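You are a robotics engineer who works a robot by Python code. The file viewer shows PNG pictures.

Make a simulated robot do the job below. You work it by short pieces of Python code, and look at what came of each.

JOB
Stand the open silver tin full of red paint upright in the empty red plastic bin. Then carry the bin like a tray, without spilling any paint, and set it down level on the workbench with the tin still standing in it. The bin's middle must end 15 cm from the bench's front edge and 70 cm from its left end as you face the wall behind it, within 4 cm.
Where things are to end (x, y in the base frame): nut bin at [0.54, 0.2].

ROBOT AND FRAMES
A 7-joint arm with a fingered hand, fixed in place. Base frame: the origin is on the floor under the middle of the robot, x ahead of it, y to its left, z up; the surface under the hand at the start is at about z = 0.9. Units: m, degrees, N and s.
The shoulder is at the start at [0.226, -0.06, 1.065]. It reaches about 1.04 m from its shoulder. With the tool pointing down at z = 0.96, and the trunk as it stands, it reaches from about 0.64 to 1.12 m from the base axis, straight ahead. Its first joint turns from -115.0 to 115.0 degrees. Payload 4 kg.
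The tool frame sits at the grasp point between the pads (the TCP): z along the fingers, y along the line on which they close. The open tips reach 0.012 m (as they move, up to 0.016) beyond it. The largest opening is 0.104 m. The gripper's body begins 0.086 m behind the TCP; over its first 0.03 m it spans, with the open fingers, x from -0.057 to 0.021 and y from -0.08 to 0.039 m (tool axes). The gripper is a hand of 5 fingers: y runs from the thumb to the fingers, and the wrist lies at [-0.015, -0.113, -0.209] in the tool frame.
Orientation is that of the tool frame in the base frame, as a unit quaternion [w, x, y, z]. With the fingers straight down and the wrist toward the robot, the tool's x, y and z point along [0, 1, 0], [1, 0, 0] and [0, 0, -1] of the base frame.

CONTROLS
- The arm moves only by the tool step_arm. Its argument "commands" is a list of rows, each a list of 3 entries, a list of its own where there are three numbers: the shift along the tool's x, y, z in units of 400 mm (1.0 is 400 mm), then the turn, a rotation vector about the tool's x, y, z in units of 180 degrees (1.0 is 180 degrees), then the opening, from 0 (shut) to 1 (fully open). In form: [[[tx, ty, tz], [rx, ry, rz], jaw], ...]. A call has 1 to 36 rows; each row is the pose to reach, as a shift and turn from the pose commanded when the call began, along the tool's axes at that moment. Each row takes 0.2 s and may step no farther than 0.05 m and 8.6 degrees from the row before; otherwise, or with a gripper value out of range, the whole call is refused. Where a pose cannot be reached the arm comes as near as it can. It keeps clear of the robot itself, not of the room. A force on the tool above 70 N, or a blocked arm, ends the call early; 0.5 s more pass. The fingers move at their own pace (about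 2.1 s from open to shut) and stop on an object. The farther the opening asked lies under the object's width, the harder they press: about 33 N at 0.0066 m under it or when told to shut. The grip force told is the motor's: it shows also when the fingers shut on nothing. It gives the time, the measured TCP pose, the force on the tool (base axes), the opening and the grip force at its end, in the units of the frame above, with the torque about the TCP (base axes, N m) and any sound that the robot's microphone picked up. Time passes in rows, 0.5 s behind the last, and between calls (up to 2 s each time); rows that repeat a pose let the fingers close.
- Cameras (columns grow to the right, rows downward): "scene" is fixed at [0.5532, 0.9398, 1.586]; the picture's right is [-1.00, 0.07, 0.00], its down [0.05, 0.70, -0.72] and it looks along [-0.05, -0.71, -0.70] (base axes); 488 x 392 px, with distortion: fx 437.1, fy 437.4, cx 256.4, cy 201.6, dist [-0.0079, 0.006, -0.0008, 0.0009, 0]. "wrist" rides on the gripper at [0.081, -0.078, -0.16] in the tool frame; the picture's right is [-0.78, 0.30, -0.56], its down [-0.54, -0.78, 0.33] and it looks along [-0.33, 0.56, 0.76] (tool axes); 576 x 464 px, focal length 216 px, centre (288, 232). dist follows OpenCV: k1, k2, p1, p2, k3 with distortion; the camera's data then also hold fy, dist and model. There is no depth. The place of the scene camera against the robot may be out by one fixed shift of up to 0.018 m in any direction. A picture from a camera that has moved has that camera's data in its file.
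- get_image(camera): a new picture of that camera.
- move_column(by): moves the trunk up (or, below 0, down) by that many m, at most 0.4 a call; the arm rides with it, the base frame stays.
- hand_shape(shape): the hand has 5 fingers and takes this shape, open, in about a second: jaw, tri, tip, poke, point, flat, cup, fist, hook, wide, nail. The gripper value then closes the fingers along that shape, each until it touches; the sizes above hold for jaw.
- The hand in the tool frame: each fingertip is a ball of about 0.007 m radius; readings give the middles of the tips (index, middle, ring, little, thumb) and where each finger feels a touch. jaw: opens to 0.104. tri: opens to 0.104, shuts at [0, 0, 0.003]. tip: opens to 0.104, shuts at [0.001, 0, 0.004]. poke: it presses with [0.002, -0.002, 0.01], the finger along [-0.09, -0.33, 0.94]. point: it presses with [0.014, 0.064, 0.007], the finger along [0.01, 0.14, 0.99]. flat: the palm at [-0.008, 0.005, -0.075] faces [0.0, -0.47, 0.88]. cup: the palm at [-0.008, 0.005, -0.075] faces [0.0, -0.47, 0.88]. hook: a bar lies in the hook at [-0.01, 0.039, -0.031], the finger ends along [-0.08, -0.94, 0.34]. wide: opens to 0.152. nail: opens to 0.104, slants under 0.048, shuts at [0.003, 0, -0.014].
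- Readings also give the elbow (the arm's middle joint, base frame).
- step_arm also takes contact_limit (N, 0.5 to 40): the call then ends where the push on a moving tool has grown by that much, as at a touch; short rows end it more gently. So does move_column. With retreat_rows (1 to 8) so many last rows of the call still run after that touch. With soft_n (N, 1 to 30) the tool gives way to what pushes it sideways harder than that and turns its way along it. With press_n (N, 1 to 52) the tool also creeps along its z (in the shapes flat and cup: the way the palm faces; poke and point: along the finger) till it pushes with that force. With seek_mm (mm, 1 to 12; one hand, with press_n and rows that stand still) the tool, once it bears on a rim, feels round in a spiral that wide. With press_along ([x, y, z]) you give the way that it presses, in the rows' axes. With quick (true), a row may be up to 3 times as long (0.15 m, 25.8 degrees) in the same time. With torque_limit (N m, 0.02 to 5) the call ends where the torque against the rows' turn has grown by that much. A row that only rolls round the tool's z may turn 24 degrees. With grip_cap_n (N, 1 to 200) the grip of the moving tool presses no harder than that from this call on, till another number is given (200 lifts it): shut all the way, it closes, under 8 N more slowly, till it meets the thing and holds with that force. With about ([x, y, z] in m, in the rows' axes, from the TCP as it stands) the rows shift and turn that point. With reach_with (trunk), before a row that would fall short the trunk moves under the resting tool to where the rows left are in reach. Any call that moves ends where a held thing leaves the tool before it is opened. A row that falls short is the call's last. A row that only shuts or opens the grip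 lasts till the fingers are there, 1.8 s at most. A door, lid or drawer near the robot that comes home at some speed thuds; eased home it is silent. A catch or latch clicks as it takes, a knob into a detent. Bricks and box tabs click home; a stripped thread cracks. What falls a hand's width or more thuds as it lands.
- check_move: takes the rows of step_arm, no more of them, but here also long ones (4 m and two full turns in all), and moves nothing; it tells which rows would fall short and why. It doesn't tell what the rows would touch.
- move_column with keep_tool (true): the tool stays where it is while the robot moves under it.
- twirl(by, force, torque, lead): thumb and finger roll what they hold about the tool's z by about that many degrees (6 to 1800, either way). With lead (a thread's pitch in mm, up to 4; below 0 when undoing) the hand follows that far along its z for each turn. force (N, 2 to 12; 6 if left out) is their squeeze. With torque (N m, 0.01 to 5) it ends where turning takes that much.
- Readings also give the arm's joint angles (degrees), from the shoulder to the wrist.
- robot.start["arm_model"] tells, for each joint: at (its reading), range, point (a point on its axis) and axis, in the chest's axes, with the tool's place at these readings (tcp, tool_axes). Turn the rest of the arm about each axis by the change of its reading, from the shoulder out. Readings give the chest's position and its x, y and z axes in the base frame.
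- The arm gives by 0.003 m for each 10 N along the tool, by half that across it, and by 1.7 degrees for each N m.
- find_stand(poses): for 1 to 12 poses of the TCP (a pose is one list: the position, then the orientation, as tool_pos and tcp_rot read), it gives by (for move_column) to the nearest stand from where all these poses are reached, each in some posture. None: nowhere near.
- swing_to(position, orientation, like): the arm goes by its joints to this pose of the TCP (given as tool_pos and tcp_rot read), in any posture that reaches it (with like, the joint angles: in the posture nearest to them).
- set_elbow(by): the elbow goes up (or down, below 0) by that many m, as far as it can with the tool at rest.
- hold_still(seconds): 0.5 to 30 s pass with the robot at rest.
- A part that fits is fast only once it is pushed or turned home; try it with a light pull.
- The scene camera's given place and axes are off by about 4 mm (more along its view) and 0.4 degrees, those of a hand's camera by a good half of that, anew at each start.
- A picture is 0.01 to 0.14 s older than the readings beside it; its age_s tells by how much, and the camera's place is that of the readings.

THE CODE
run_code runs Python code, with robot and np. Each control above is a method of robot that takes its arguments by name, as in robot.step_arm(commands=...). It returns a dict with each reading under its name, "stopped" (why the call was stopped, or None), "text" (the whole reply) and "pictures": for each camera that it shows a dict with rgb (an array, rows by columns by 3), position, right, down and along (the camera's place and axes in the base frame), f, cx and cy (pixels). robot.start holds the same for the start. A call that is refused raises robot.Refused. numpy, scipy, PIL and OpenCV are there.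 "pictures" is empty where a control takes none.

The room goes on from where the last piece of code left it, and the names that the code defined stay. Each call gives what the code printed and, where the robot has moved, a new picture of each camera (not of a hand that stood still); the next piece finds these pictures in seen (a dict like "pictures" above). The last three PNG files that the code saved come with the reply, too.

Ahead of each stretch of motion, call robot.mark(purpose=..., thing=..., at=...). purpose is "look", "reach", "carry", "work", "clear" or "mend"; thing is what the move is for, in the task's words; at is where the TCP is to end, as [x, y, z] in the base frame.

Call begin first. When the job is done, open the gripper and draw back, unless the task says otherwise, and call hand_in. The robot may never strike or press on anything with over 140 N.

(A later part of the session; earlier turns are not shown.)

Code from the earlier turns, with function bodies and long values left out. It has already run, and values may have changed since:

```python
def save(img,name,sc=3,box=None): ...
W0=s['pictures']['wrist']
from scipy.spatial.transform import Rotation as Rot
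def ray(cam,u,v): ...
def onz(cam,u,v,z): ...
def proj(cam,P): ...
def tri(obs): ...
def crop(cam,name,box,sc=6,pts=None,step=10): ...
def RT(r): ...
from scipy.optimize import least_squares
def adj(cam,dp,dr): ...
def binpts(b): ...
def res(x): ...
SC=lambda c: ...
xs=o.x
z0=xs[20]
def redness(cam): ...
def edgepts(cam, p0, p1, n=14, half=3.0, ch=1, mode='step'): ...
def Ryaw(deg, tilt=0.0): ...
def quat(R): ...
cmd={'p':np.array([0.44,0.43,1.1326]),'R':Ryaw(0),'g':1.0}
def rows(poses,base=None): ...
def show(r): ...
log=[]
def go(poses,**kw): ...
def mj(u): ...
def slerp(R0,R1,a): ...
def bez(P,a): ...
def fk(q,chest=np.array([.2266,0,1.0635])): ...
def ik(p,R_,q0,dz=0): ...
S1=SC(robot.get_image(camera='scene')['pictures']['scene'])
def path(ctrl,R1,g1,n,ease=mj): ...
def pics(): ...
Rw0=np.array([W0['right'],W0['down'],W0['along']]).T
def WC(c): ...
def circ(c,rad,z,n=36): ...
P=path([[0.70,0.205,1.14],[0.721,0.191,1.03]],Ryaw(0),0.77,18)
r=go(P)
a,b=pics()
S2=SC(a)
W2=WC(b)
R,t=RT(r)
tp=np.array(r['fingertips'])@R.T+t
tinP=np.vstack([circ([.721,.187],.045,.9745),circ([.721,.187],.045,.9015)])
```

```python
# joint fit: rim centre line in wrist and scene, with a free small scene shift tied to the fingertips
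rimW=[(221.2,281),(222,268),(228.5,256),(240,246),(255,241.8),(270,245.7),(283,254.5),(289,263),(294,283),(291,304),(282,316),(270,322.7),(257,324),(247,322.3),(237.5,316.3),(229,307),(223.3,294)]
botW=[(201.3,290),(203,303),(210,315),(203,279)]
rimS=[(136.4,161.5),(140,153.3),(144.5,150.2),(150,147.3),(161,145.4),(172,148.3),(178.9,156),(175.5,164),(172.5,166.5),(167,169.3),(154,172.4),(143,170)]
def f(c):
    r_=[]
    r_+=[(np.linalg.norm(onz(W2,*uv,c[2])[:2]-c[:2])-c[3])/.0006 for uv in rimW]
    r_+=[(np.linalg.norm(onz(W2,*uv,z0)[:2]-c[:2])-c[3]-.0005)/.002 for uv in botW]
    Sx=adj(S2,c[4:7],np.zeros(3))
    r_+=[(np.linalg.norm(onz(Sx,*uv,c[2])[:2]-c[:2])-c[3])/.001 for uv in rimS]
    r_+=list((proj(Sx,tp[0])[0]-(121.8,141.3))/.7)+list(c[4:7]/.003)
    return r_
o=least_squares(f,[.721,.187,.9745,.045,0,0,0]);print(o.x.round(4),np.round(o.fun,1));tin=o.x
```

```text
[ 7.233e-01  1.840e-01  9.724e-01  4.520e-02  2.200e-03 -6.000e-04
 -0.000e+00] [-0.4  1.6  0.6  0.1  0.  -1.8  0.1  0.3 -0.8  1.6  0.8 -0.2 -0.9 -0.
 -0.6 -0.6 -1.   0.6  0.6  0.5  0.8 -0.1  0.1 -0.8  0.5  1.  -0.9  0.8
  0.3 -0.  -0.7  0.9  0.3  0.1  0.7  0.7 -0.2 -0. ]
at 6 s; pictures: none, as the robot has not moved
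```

```python
G=np.array([0.7238,0.1875,0.9605])
robot.mark(purpose='reach',thing='silver tin of red paint',at=list(G))
P=path([[G[0],G[1],1.0],G],Ryaw(0),0.77,8)
P+=[(G,Ryaw(0),w/0.152) for w in(0.108,0.101,0.095,0.090,0.085,0.078,0.078,0.078)]
r=go(P,grip_cap_n=25)
a,b=pics();S3r,W3r=a,b;S3=SC(a);W3=WC(b)
R,t=RT(r);tp=np.array(r['fingertips'])@R.T+t
tinP=np.vstack([circ(tin,.045,tin[2])])
crop(S3,'a.png',(100,90,220,210),10,proj(S3,np.vstack([tp,tinP])))
crop(W3,'b.png',(200,180,380,380),6,proj(W3,np.vstack([tp,tinP])))
```

```text
time_s: 10.1
tool_pos: [0.7206, 0.1876, 0.9606]
tcp_rot: [-0.003, 0.707, 0.707, -0.003]
force: [-1.4, 0.6, 5.3]
mean force: [-0.26, 0.85, 3.28]
ft_torque: [0.0, 0.26, -0.04]
finger_gap: 0.0894
finger_force: 25.0
shape: wide
fingertips: [[0.0066, 0.0505, 0.0036], [-0.011, 0.0512, 0.0037], [-0.0269, 0.0478, -0.0001], [-0.0436, 0.0485, -0.015], [-0.0005, -0.0486, 0.0037]]
touch: [[0.0062, 0.0456, -0.0155], [-0.0108, 0.0451, 0.0045], -, -, [0.0016, -0.0442, -0.0141]]
joint angles: [-48.0, 21.9, -19.9, 122.1, -64.1, 12.1, 92.1]
elbow: [0.3638, 0.0744, 1.4436]
joints allow a turn about the tool's z of: [180.0, -360.0]
trunk travel left (down, up): [-0.6, 0.31]
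chest position: [0.2266, -0.0003, 1.0635]
chest axes: [[1.0, 0.0, -0.0007], [0.0, 1.0, -0.0002], [0.0007, 0.0002, 1.0]]
at 10 s; pictures: scene, wrist, a.png, b.png
```

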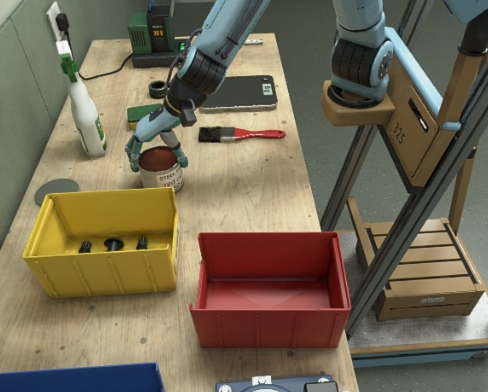

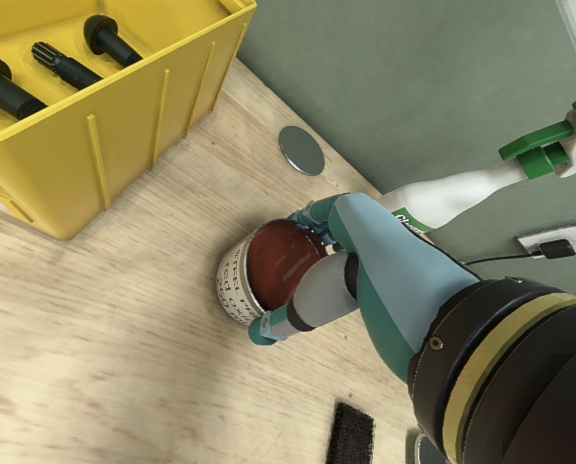

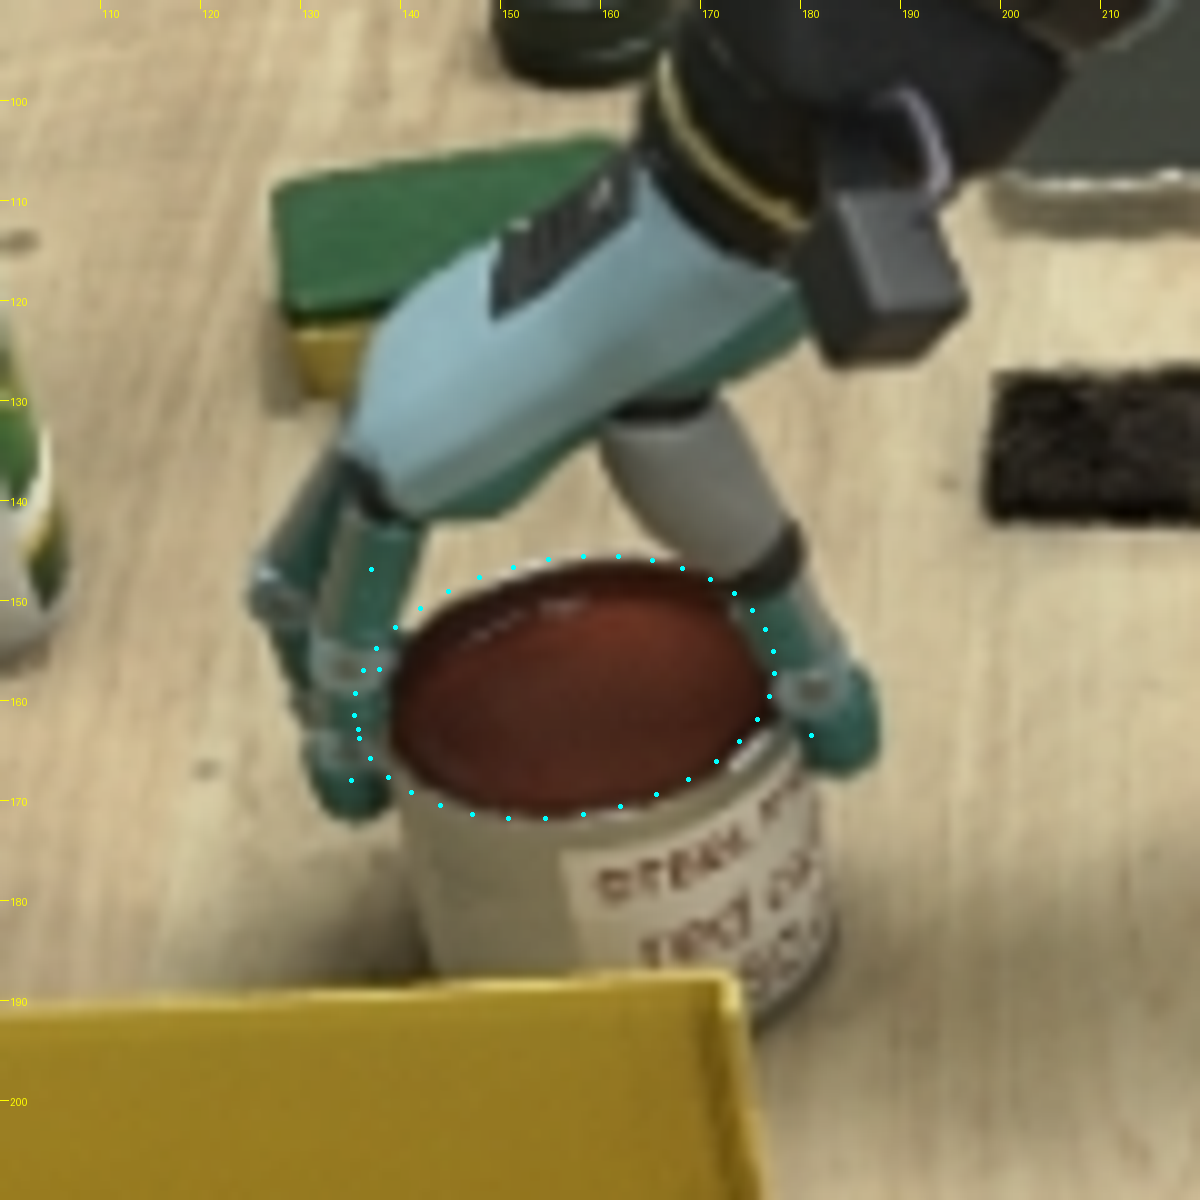

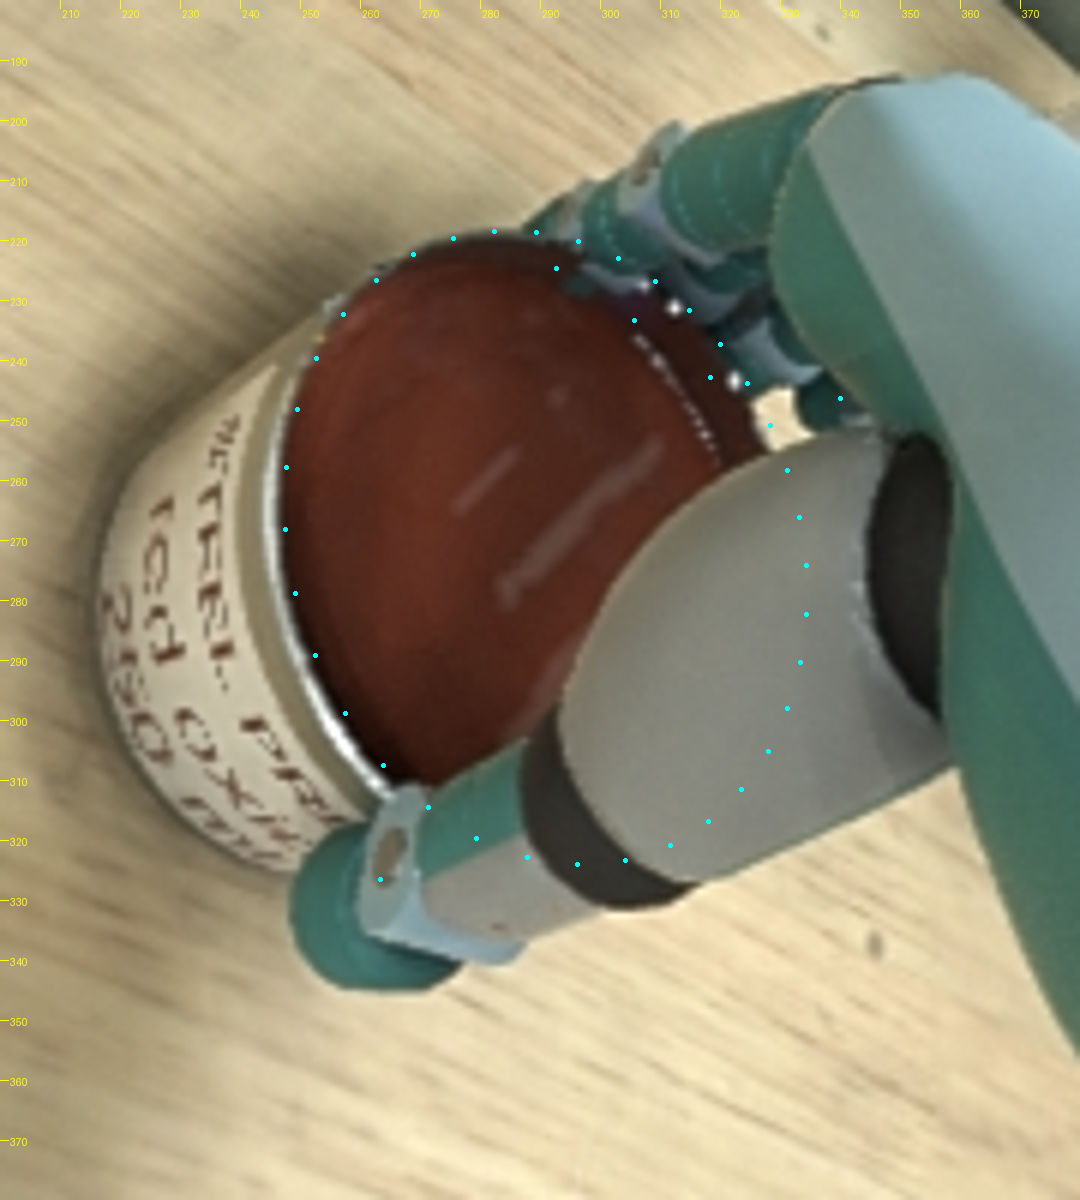

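```python
robot.mark(purpose='carry',thing='silver tin of red paint',at=[0.505,0.54,0.966])
g=cmd['g']
P=path([G+[0,0,0.035]],Ryaw(0),g,9);P+=[P[-1]]*2
r=go(P)
a,b=pics();S4r,W4r=a,b;S4=SC(a);W4=WC(b)
crop(S4,'a.png',(100,80,220,200),10)
crop(W4,'b.png',(200,180,380,380),6,proj(W3,tinP))
```

```text
time_s: 12.4
tool_pos: [0.7222, 0.1863, 0.9954]
tcp_rot: [-0.001, 0.707, 0.707, -0.001]
force: [0.0, 0.5, -6.9]
mean force: [0.0, 0.11, -5.7]
ft_torque: [0.0, 0.0, -0.01]
finger_gap: 0.0894
finger_force: 25.1
shape: wide
fingertips: [[0.0058, 0.0523, 0.0045], [-0.0112, 0.0509, 0.0047], [-0.0269, 0.0478, -0.0001], [-0.0436, 0.0485, -0.015], [-0.0002, -0.0474, 0.0036]]
touch: [[0.0061, 0.0471, -0.0152], [-0.0104, 0.0463, 0.0039], -, -, [-0.0004, -0.0426, -0.0102]]
joint angles: [-42.6, 17.7, -13.4, 120.4, -55.7, 17.1, 81.4]
elbow: [0.3576, 0.0477, 1.4575]
joints allow a turn about the tool's z of: [180.0, -240.0]
trunk travel left (down, up): [-0.6, 0.31]
chest position: [0.227, -0.0002, 1.0634]
chest axes: [[1.0, 0.0, -0.0011], [0.0, 1.0, -0.0002], [0.0011, 0.0002, 1.0]]
at 12 s; pictures: scene, wrist, a.png, b.png
```

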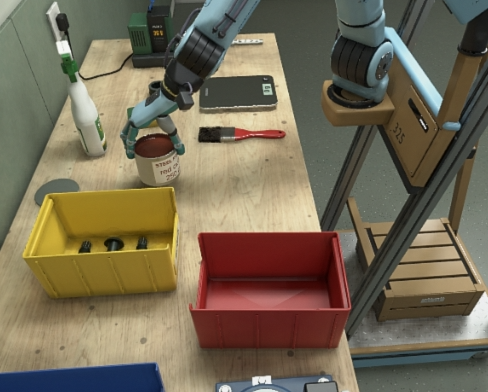

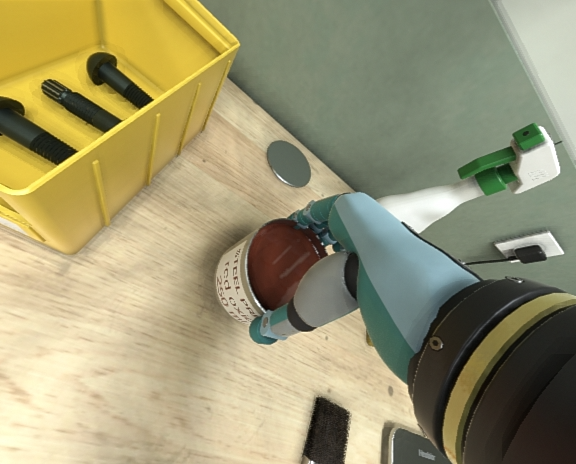

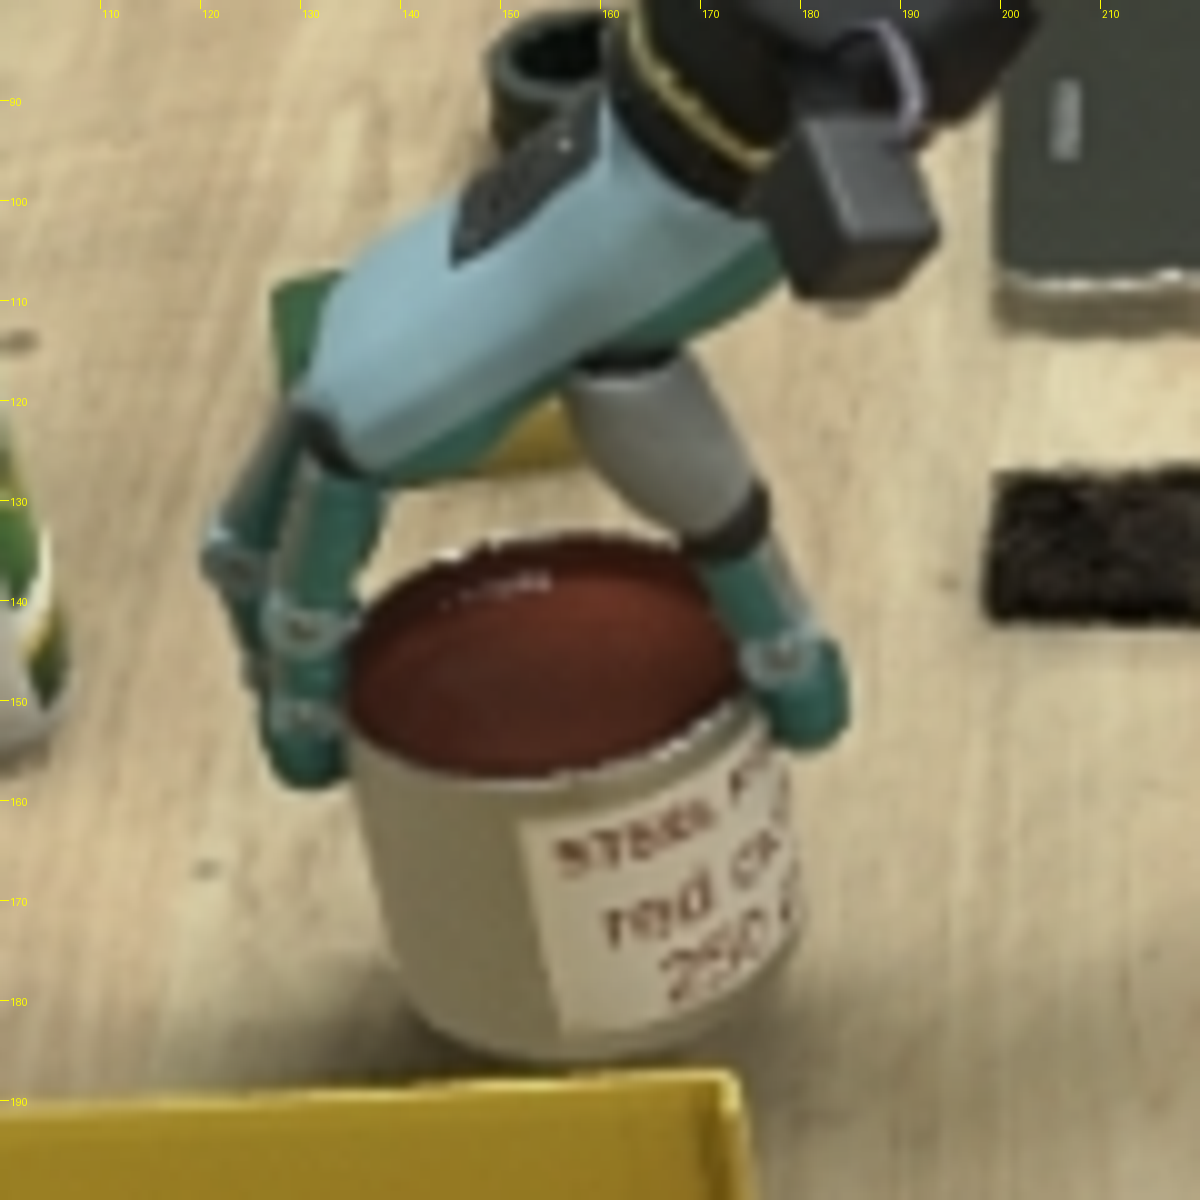

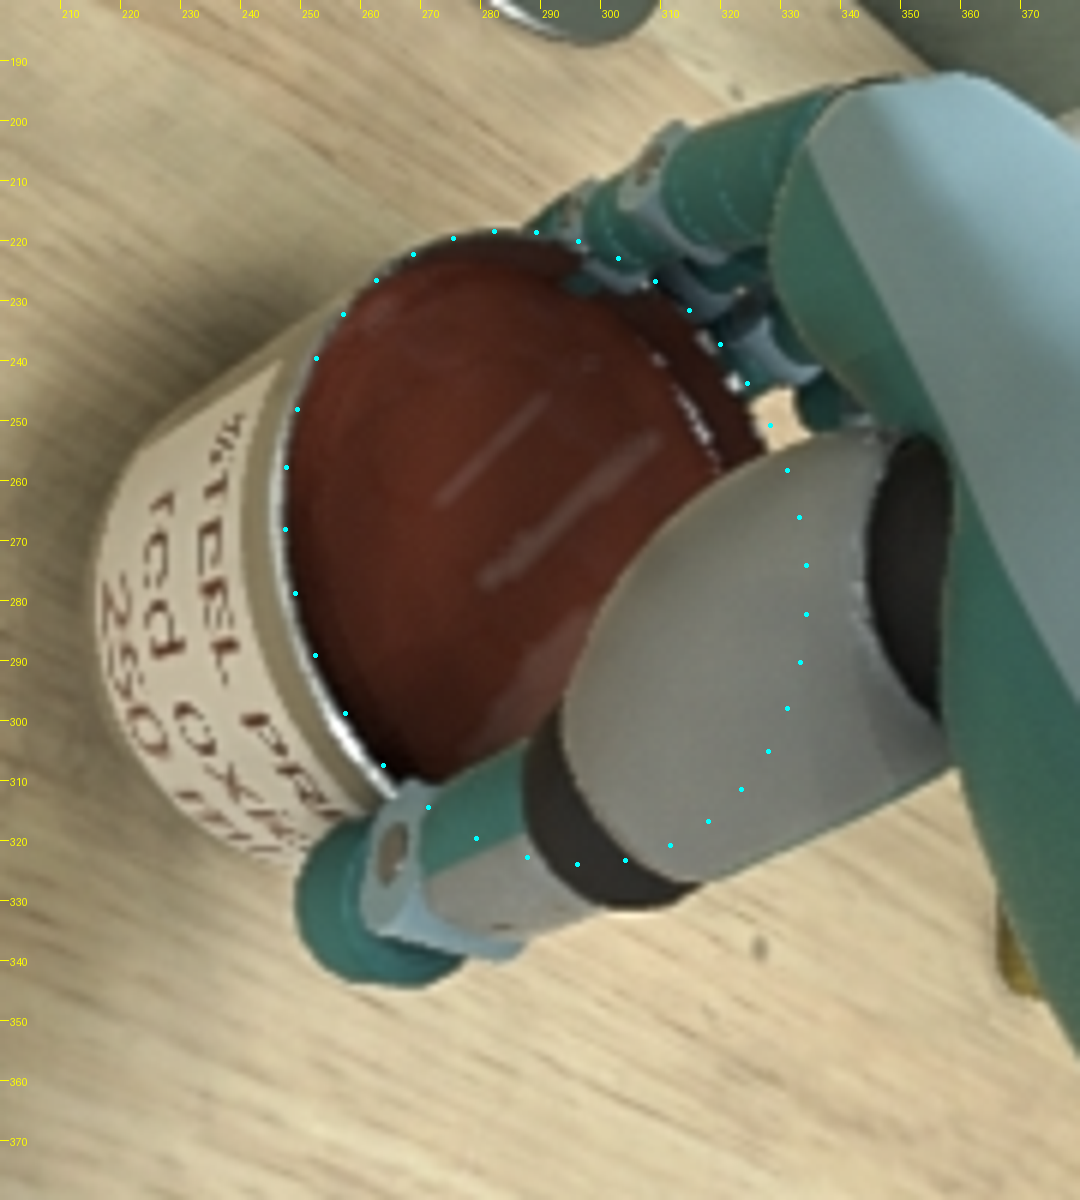

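```python
BC=np.array([.5119,.5339,0]);byaw=-0.0668
ex=np.array([np.cos(byaw),np.sin(byaw),0]);ey=np.array([-np.sin(byaw),np.cos(byaw),0])
T=BC-0.009*ex+0.011*ey
print(T)
P=path([[0.715,0.19,1.14],[0.53,0.30,1.135],[T[0],T[1],1.108]],Ryaw(-3.8),g,28)
for p,_,_ in P[::2]:
    dy=np.hypot(max(0,.666-p[0]),max(0,.335-p[1]))-.045
    print(p.round(3),'tin bottom',round(p[2]-.059,3),'gap to yellow',round(dy,3))
print(robot.check_move(commands=rows(P))['text'])
```

```text
[0.50365433 0.54547622 0.        ]
[0.724 0.188 0.996] tin bottom 0.937 gap to yellow 0.102
[0.723 0.188 1.001] tin bottom 0.942 gap to yellow 0.102
[0.721 0.189 1.017] tin bottom 0.958 gap to yellow 0.101
[0.712 0.194 1.045] tin bottom 0.986 gap to yellow 0.096
[0.689 0.21  1.079] tin bottom 1.02 gap to yellow 0.08
[0.651 0.243 1.105] tin bottom 1.046 gap to yellow 0.048
[0.609 0.289 1.119] tin bottom 1.06 gap to yellow 0.028
[0.571 0.343 1.123] tin bottom 1.064 gap to yellow 0.05
[0.542 0.399 1.121] tin bottom 1.062 gap to yellow 0.079
[0.523 0.452 1.118] tin bottom 1.059 gap to yellow 0.098
[0.512 0.495 1.113] tin bottom 1.054 gap to yellow 0.109
[0.506 0.524 1.11 ] tin bottom 1.051 gap to yellow 0.115
[0.504 0.54  1.109] tin bottom 1.05 gap to yellow 0.117
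[0.504 0.545 1.108] tin bottom 1.049 gap to yellow 0.117
every row is in reach
fingertips at the last pose, as now bent (base frame): [[0.555, 0.547, 1.104], [0.553, 0.53, 1.104], [0.549, 0.515, 1.108], [0.549, 0.499, 1.123], [0.455, 0.548, 1.104]]
at 12 s; pictures: scene, wrist
```

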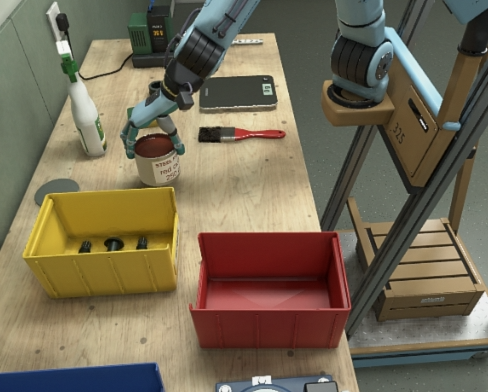

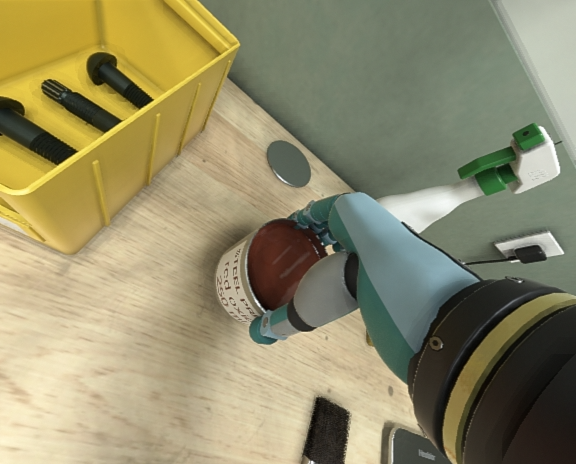

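```python
r=go(P)
a,b=pics();S5r,W5r=a,b;S5=SC(a);W5=WC(b)
R,t=RT(r);tp=np.array(r['fingertips'])@R.T+t
def boxP(C,yaw,z=1.026,L=.2285,Wd=.146):
    e1=np.array([np.cos(yaw),np.sin(yaw),0]);e2=np.array([-np.sin(yaw),np.cos(yaw),0]);o_=[]
    for u in np.linspace(-.5,.5,13):
        for sg in(-.5,.5):
            o_+=[C+e1*L*u+e2*Wd*sg,C+e1*L*sg+e2*Wd*u]
    o_=np.array(o_);o_[:,2]=z;return o_
tc=t+R@np.array([-.002,.002,-.014])
crop(S5,'a.png',(180,120,370,360),5,proj(S5,np.vstack([tp,circ(tc,.045,tc[2]),circ(tc,.045,tc[2]-.073)])))
crop(W5,'b.png',(100,130,400,440),4,proj(W5,np.vstack([boxP(BC,byaw),circ(tc,.045,.905)])))
```

```text
time_s: 19.1
tool_pos: [0.5018, 0.546, 1.1083]
tcp_rot: [0.0, 0.731, 0.682, 0.0]
force: [0.0, -0.7, -5.5]
ft_torque: [0.02, 0.01, 0.05]
finger_gap: 0.091
finger_force: 25.9
shape: wide
fingertips: [[0.0058, 0.0523, 0.0045], [-0.011, 0.0507, 0.0053], [-0.0269, 0.0478, -0.0001], [-0.0436, 0.0485, -0.015], [-0.0012, -0.0485, 0.0045]]
touch: [[0.0055, 0.0462, -0.0138], [-0.011, 0.0468, 0.0049], -, -, [-0.0006, -0.0429, -0.0111]]
joint angles: [-68.8, 30.9, 9.2, 79.2, -44.4, 69.8, 96.3]
elbow: [0.3107, 0.1789, 1.4096]
joints allow a turn about the tool's z of: [60.0, -190.0]
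trunk travel left (down, up): [-0.6, 0.31]
chest position: [0.2268, 0.0005, 1.0634]
chest axes: [[1.0, 0.0, -0.0008], [0.0, 1.0, -0.0009], [0.0008, 0.0009, 1.0]]
at 19 s; pictures: scene, wrist, a.png, b.png
```

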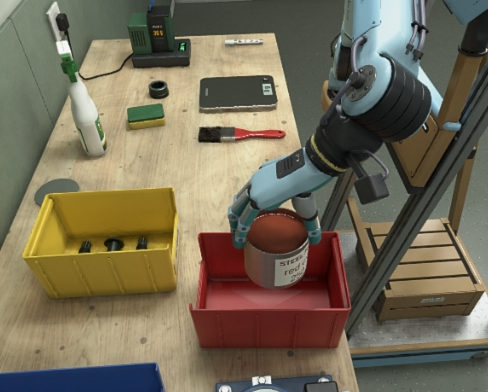

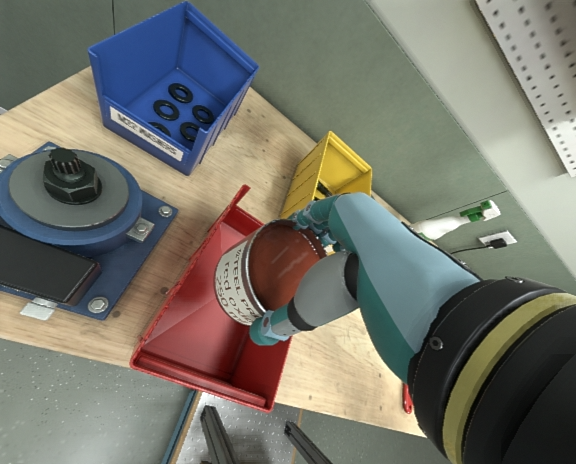

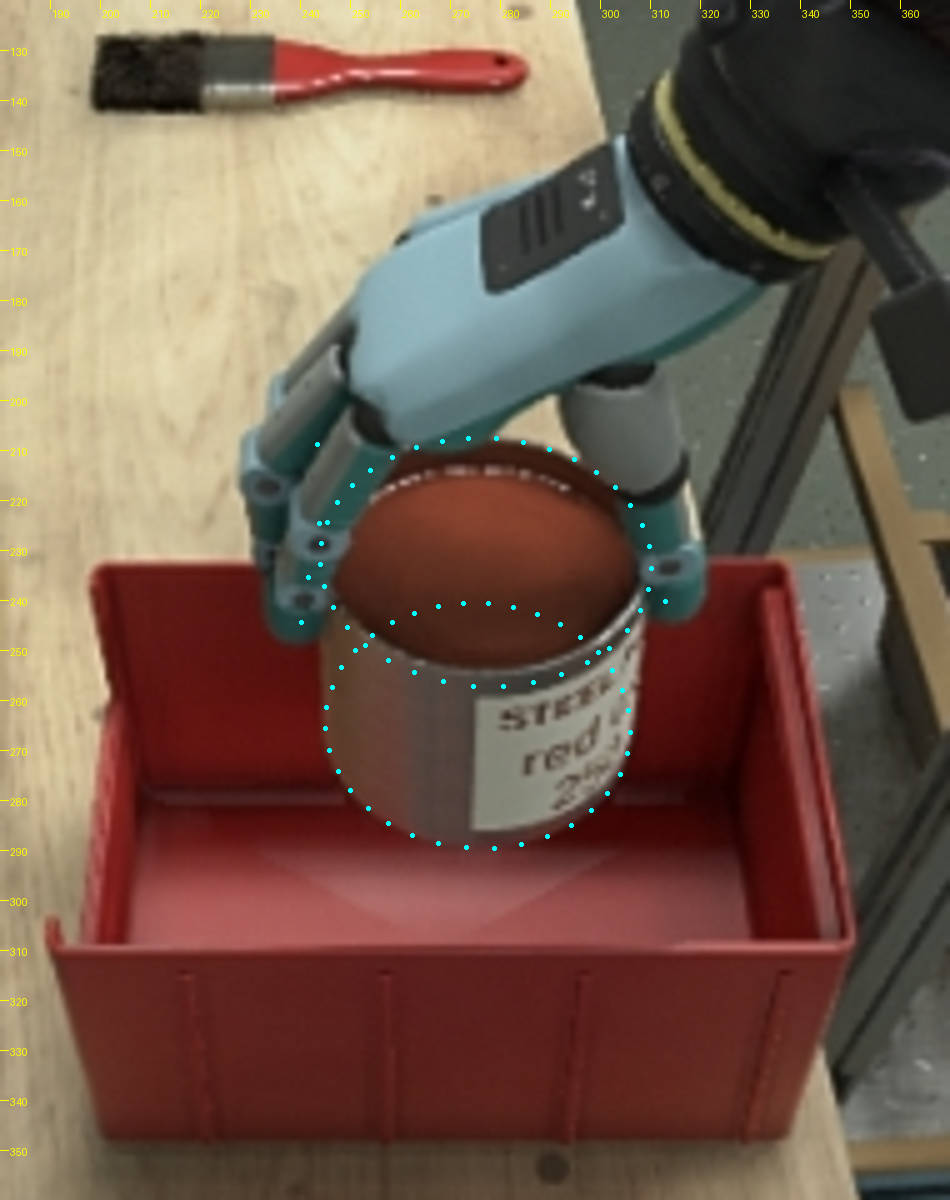

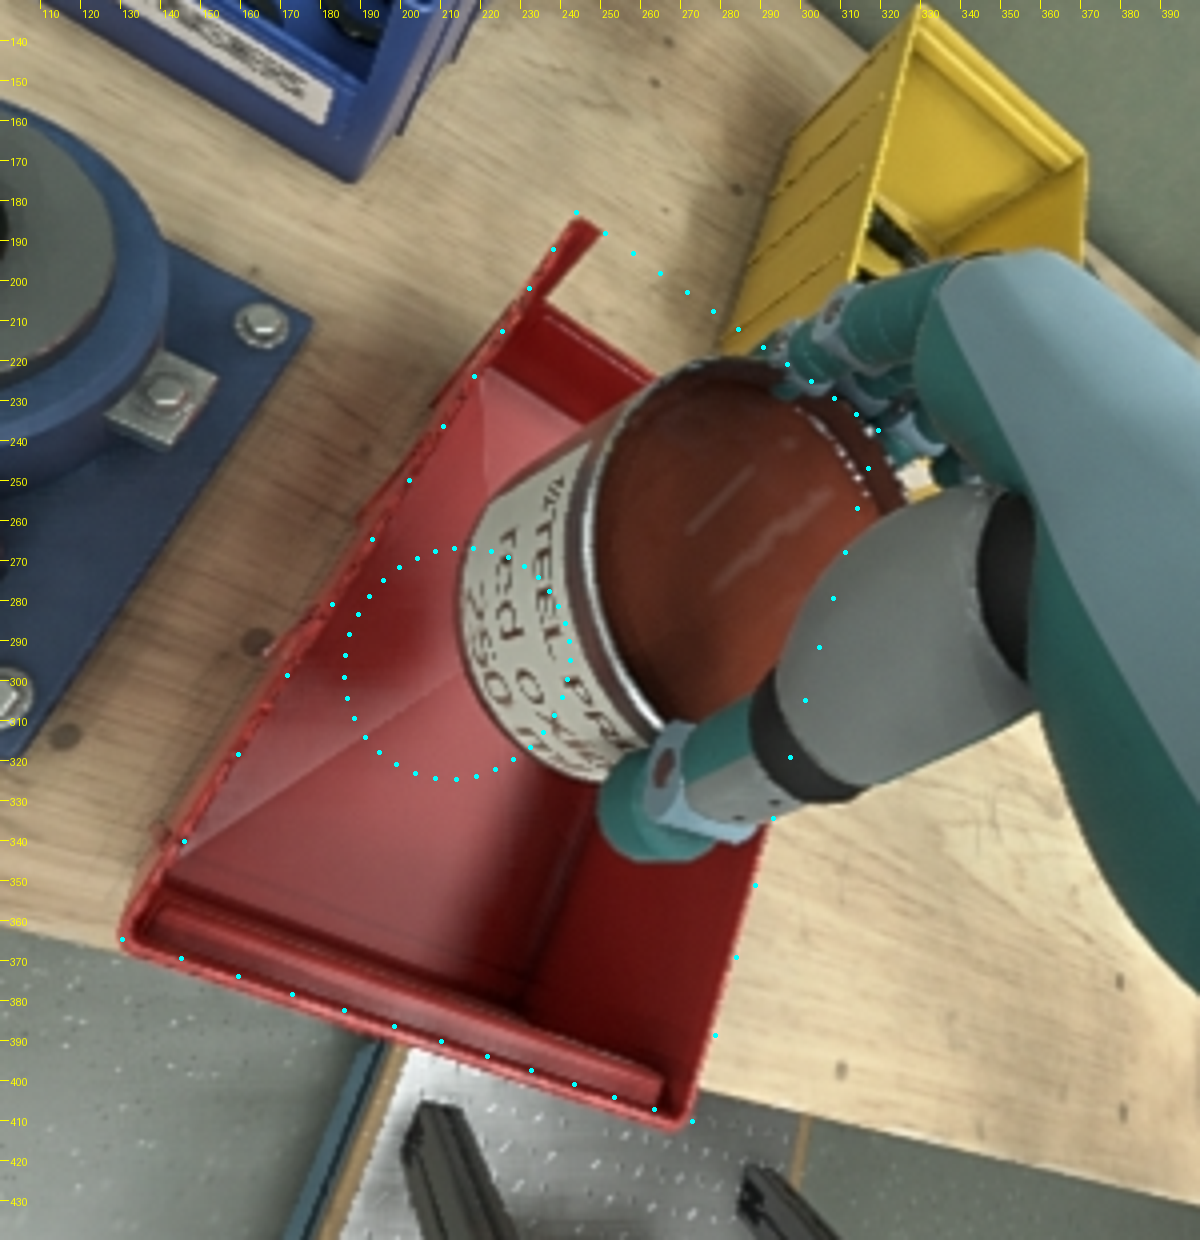

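```python
crop(S5,'a.png',(230,195,325,300),12)
crop(W5,'b.png',(205,205,340,335),9)
```

```text
at 19 s; pictures: a.png, b.png
```

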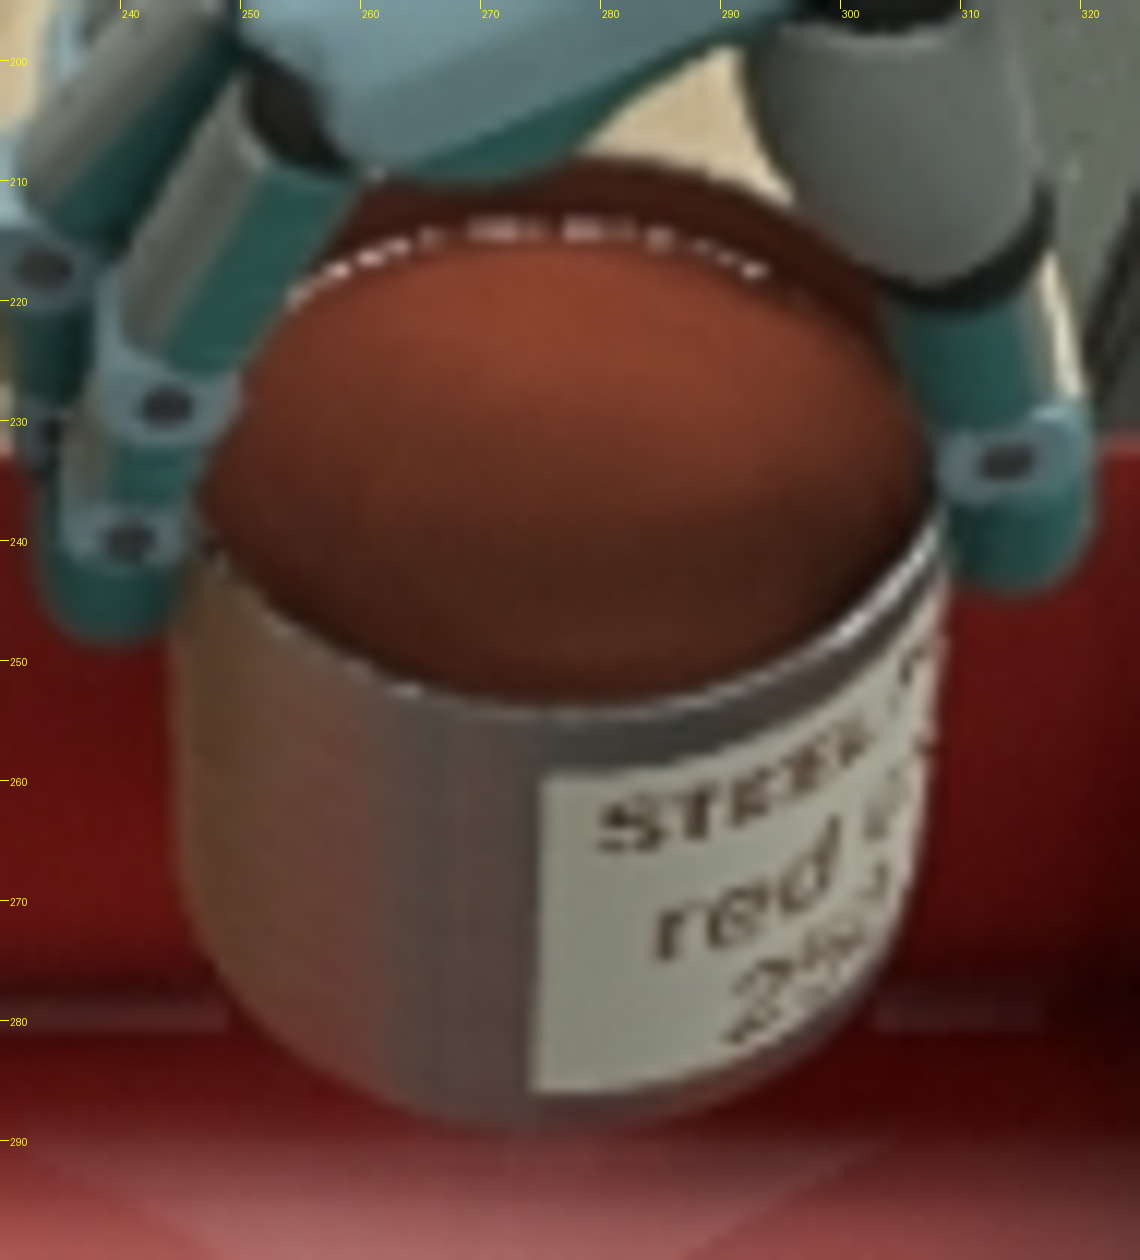

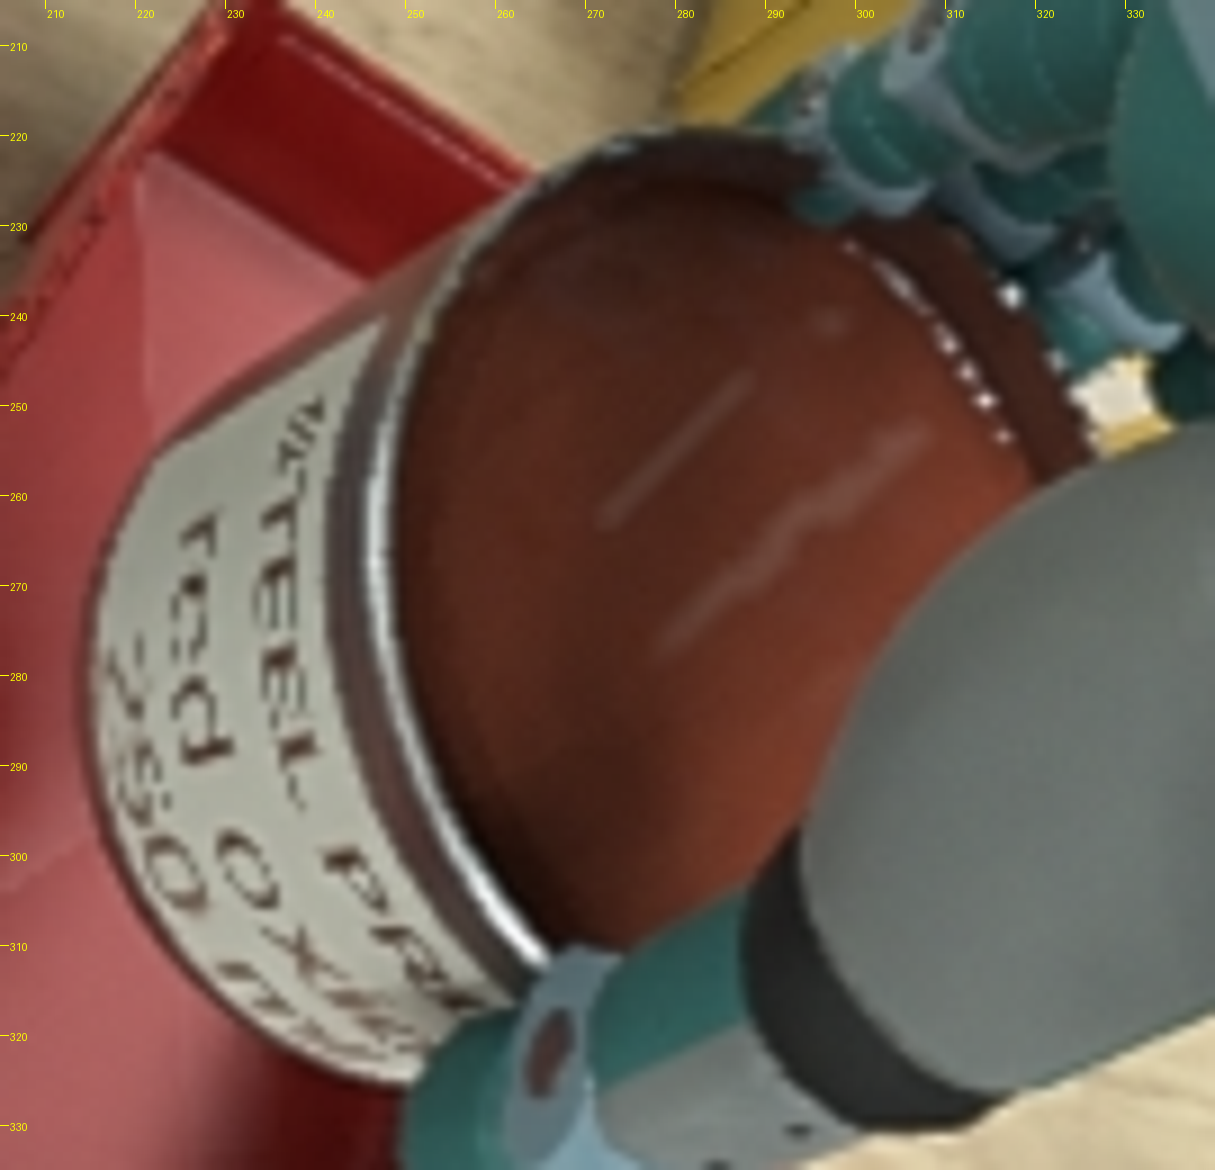

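```python
def fit_tin(obs,c0,H=0.073,rad=0.045,shift=None):
    # obs: list of (cam, 'rim'/'bot', pts); params: rim centre, tilt rotvec xy
    ang=np.linspace(0,2*np.pi,720,endpoint=False);U=np.c_[np.cos(ang),np.sin(ang),0*ang]
    def f(x):
        Rt=Rot.from_rotvec([x[3],x[4],0]).as_matrix();out=[]
        for cam,k,pts in obs:
            if cam.get('dist') is not None: cam=adj(cam,x[5:8],np.zeros(3))
            Q=(U*(rad if k=='rim' else rad+.0005)+[0,0,0 if k=='rim' else -H])@Rt.T+x[:3];q=proj(cam,Q)
            for p in pts:
                d=q-p;i=np.argmin((d**2).sum(1));tg=q[(i+1)%720]-q[i-1];tg/=np.linalg.norm(tg)
                out.append((d[i,0]*tg[1]-d[i,1]*tg[0])/.5)
        return np.r_[out,x[5:8]/.002]
    o=least_squares(f,np.r_[c0,0,0,0,0,0],diff_step=None,x_scale=[.001]*3+[.01]*2+[.001]*3);return o
o=fit_tin([(S5,'rim',[(280,207.4),(290,210),(295,212.2),(261,209.4),(253,247),(264,252.4),(277,254.2),(290,252.6),(300,247.6),(306,241.6)]),
(S5,'bot',[(247.5,275),(255,283),(263,287.2),(274,289.3),(288,287.3),(298,281.5),(304,274.5)]),
(W5,'rim',[(246.9,266),(247.3,256),(249.5,247),(255,236),(264,226),(274,220.6),(284,219),(317.5,237.6),(322.5,245),(326.5,253.5),(248.5,280),(252.5,293),(258.5,303.8),(264,311)]),
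(W5,'bot',[(213.5,282),(215.3,268),(220,257),(215,295),(221,307.5),(230,318),(240,323.3),(248,325)])],tc)
print(o.x.round(4),np.degrees(o.x[3:5]),o.fun.round(1));print('in tool',(o.x[:3]-t)@R)
tinfit=o.x
```

```text
[ 0.5026  0.5417  1.1215  0.0461 -0.005  -0.0017  0.0016  0.    ] [ 2.63880914 -0.28818902] [ 0.1 -0.7 -0.7  0.3  0.1 -0.  -0.5 -0.1 -0.4 -0.3 -0.7 -0.2  0.2  0.2
  0.  -0.3  0.5 -0.1  0.5  0.3 -0.4 -0.3  0.1  0.4  0.2  0.1 -0.2 -0.1
  0.2 -0.   0.2 -0.8 -0.2  0.7 -0.1 -0.6  0.5  0.3  0.1 -0.9  0.8  0. ]
in tool [-0.00427808  0.00110859 -0.01315501]
at 19 s; pictures: none, as the robot has not moved
```

```python
Rp=Rot.from_rotvec(-np.radians(3.0)*ex).as_matrix()@Ryaw(-3.8)
T=BC-0.008*ex+0.0125*ey
robot.mark(purpose='carry',thing='silver tin of red paint',at=[T[0],T[1],0.964])
P=path([[T[0],T[1],0.970]],Rp,g,15)
r=go(P)
if r['stopped'] is None and r['force'][2]<-3:
    P=[(np.array([T[0],T[1],0.970-0.0015*i]),Rp,g) for i in range(1,8)]
    r=go(P,contact_limit=4)
a,b=pics();S6r,W6r=a,b;S6=SC(a);W6=WC(b)
crop(S6,'a.png',(180,180,370,360),6)
crop(W6,'b.png',(100,130,400,440),4)
```

```text
time_s: 22.4
tool_pos: [0.5033, 0.5471, 0.9705]
tcp_rot: [0.019, 0.73, 0.683, -0.022]
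force: [0.2, -0.3, -5.6]
ft_torque: [0.02, 0.03, -0.01]
finger_gap: 0.091
finger_force: 24.7
shape: wide
fingertips: [[0.0058, 0.0523, 0.0045], [-0.0109, 0.0498, 0.0048], [-0.0269, 0.0478, -0.0001], [-0.0436, 0.0485, -0.015], [-0.0004, -0.0491, 0.0037]]
touch: [[0.0052, 0.0458, -0.0136], [-0.0116, 0.0457, 0.0054], -, -, [0.0005, -0.0432, -0.0118]]
joint angles: [-70.9, 39.7, 6.2, 85.7, -48.3, 60.7, 105.3]
elbow: [0.3209, 0.2245, 1.3637]
joints allow a turn about the tool's z of: [80.0, -210.0]
trunk travel left (down, up): [-0.6, 0.31]
chest position: [0.2274, 0.0014, 1.0648]
chest axes: [[1.0, 0.0, -0.0009], [0.0, 1.0, -0.001], [0.0009, 0.001, 1.0]]
STOPPED stopped in row 7: the force on the tool changed by as much as was asked; the commanded pose now lies on the row's line, as far along as the tool got
time_s: 24.3
tool_pos: [0.5041, 0.5452, 0.9655]
tcp_rot: [0.018, 0.73, 0.683, -0.023]
force: [0.1, 0.4, -4.1]
ft_torque: [0.09, 0.07, -0.02]
finger_gap: 0.091
finger_force: 24.8
shape: wide
fingertips: [[0.0058, 0.0523, 0.0045], [-0.0109, 0.0498, 0.0048], [-0.0269, 0.0478, -0.0001], [-0.0436, 0.0485, -0.015], [-0.0004, -0.0491, 0.0037]]
touch: [[0.0048, 0.0456, -0.0138], [-0.0108, 0.0465, 0.0049], -, -, [-0.0003, -0.0435, -0.0107]]
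joint angles: [-70.9, 40.0, 6.1, 85.9, -48.4, 60.2, 105.6]
elbow: [0.3204, 0.2301, 1.3652]
joints allow a turn about the tool's z of: [80.0, -210.0]
trunk travel left (down, up): [-0.6, 0.31]
chest position: [0.2274, 0.0013, 1.0648]
chest axes: [[1.0, 0.0, -0.0008], [0.0, 1.0, -0.001], [0.0008, 0.001, 1.0]]
stopped in row 7: the force on the tool changed by as much as was asked; the commanded pose now lies on the row's line, as far along as the tool got
at 24 s; pictures: scene, wrist, a.png, b.png
```

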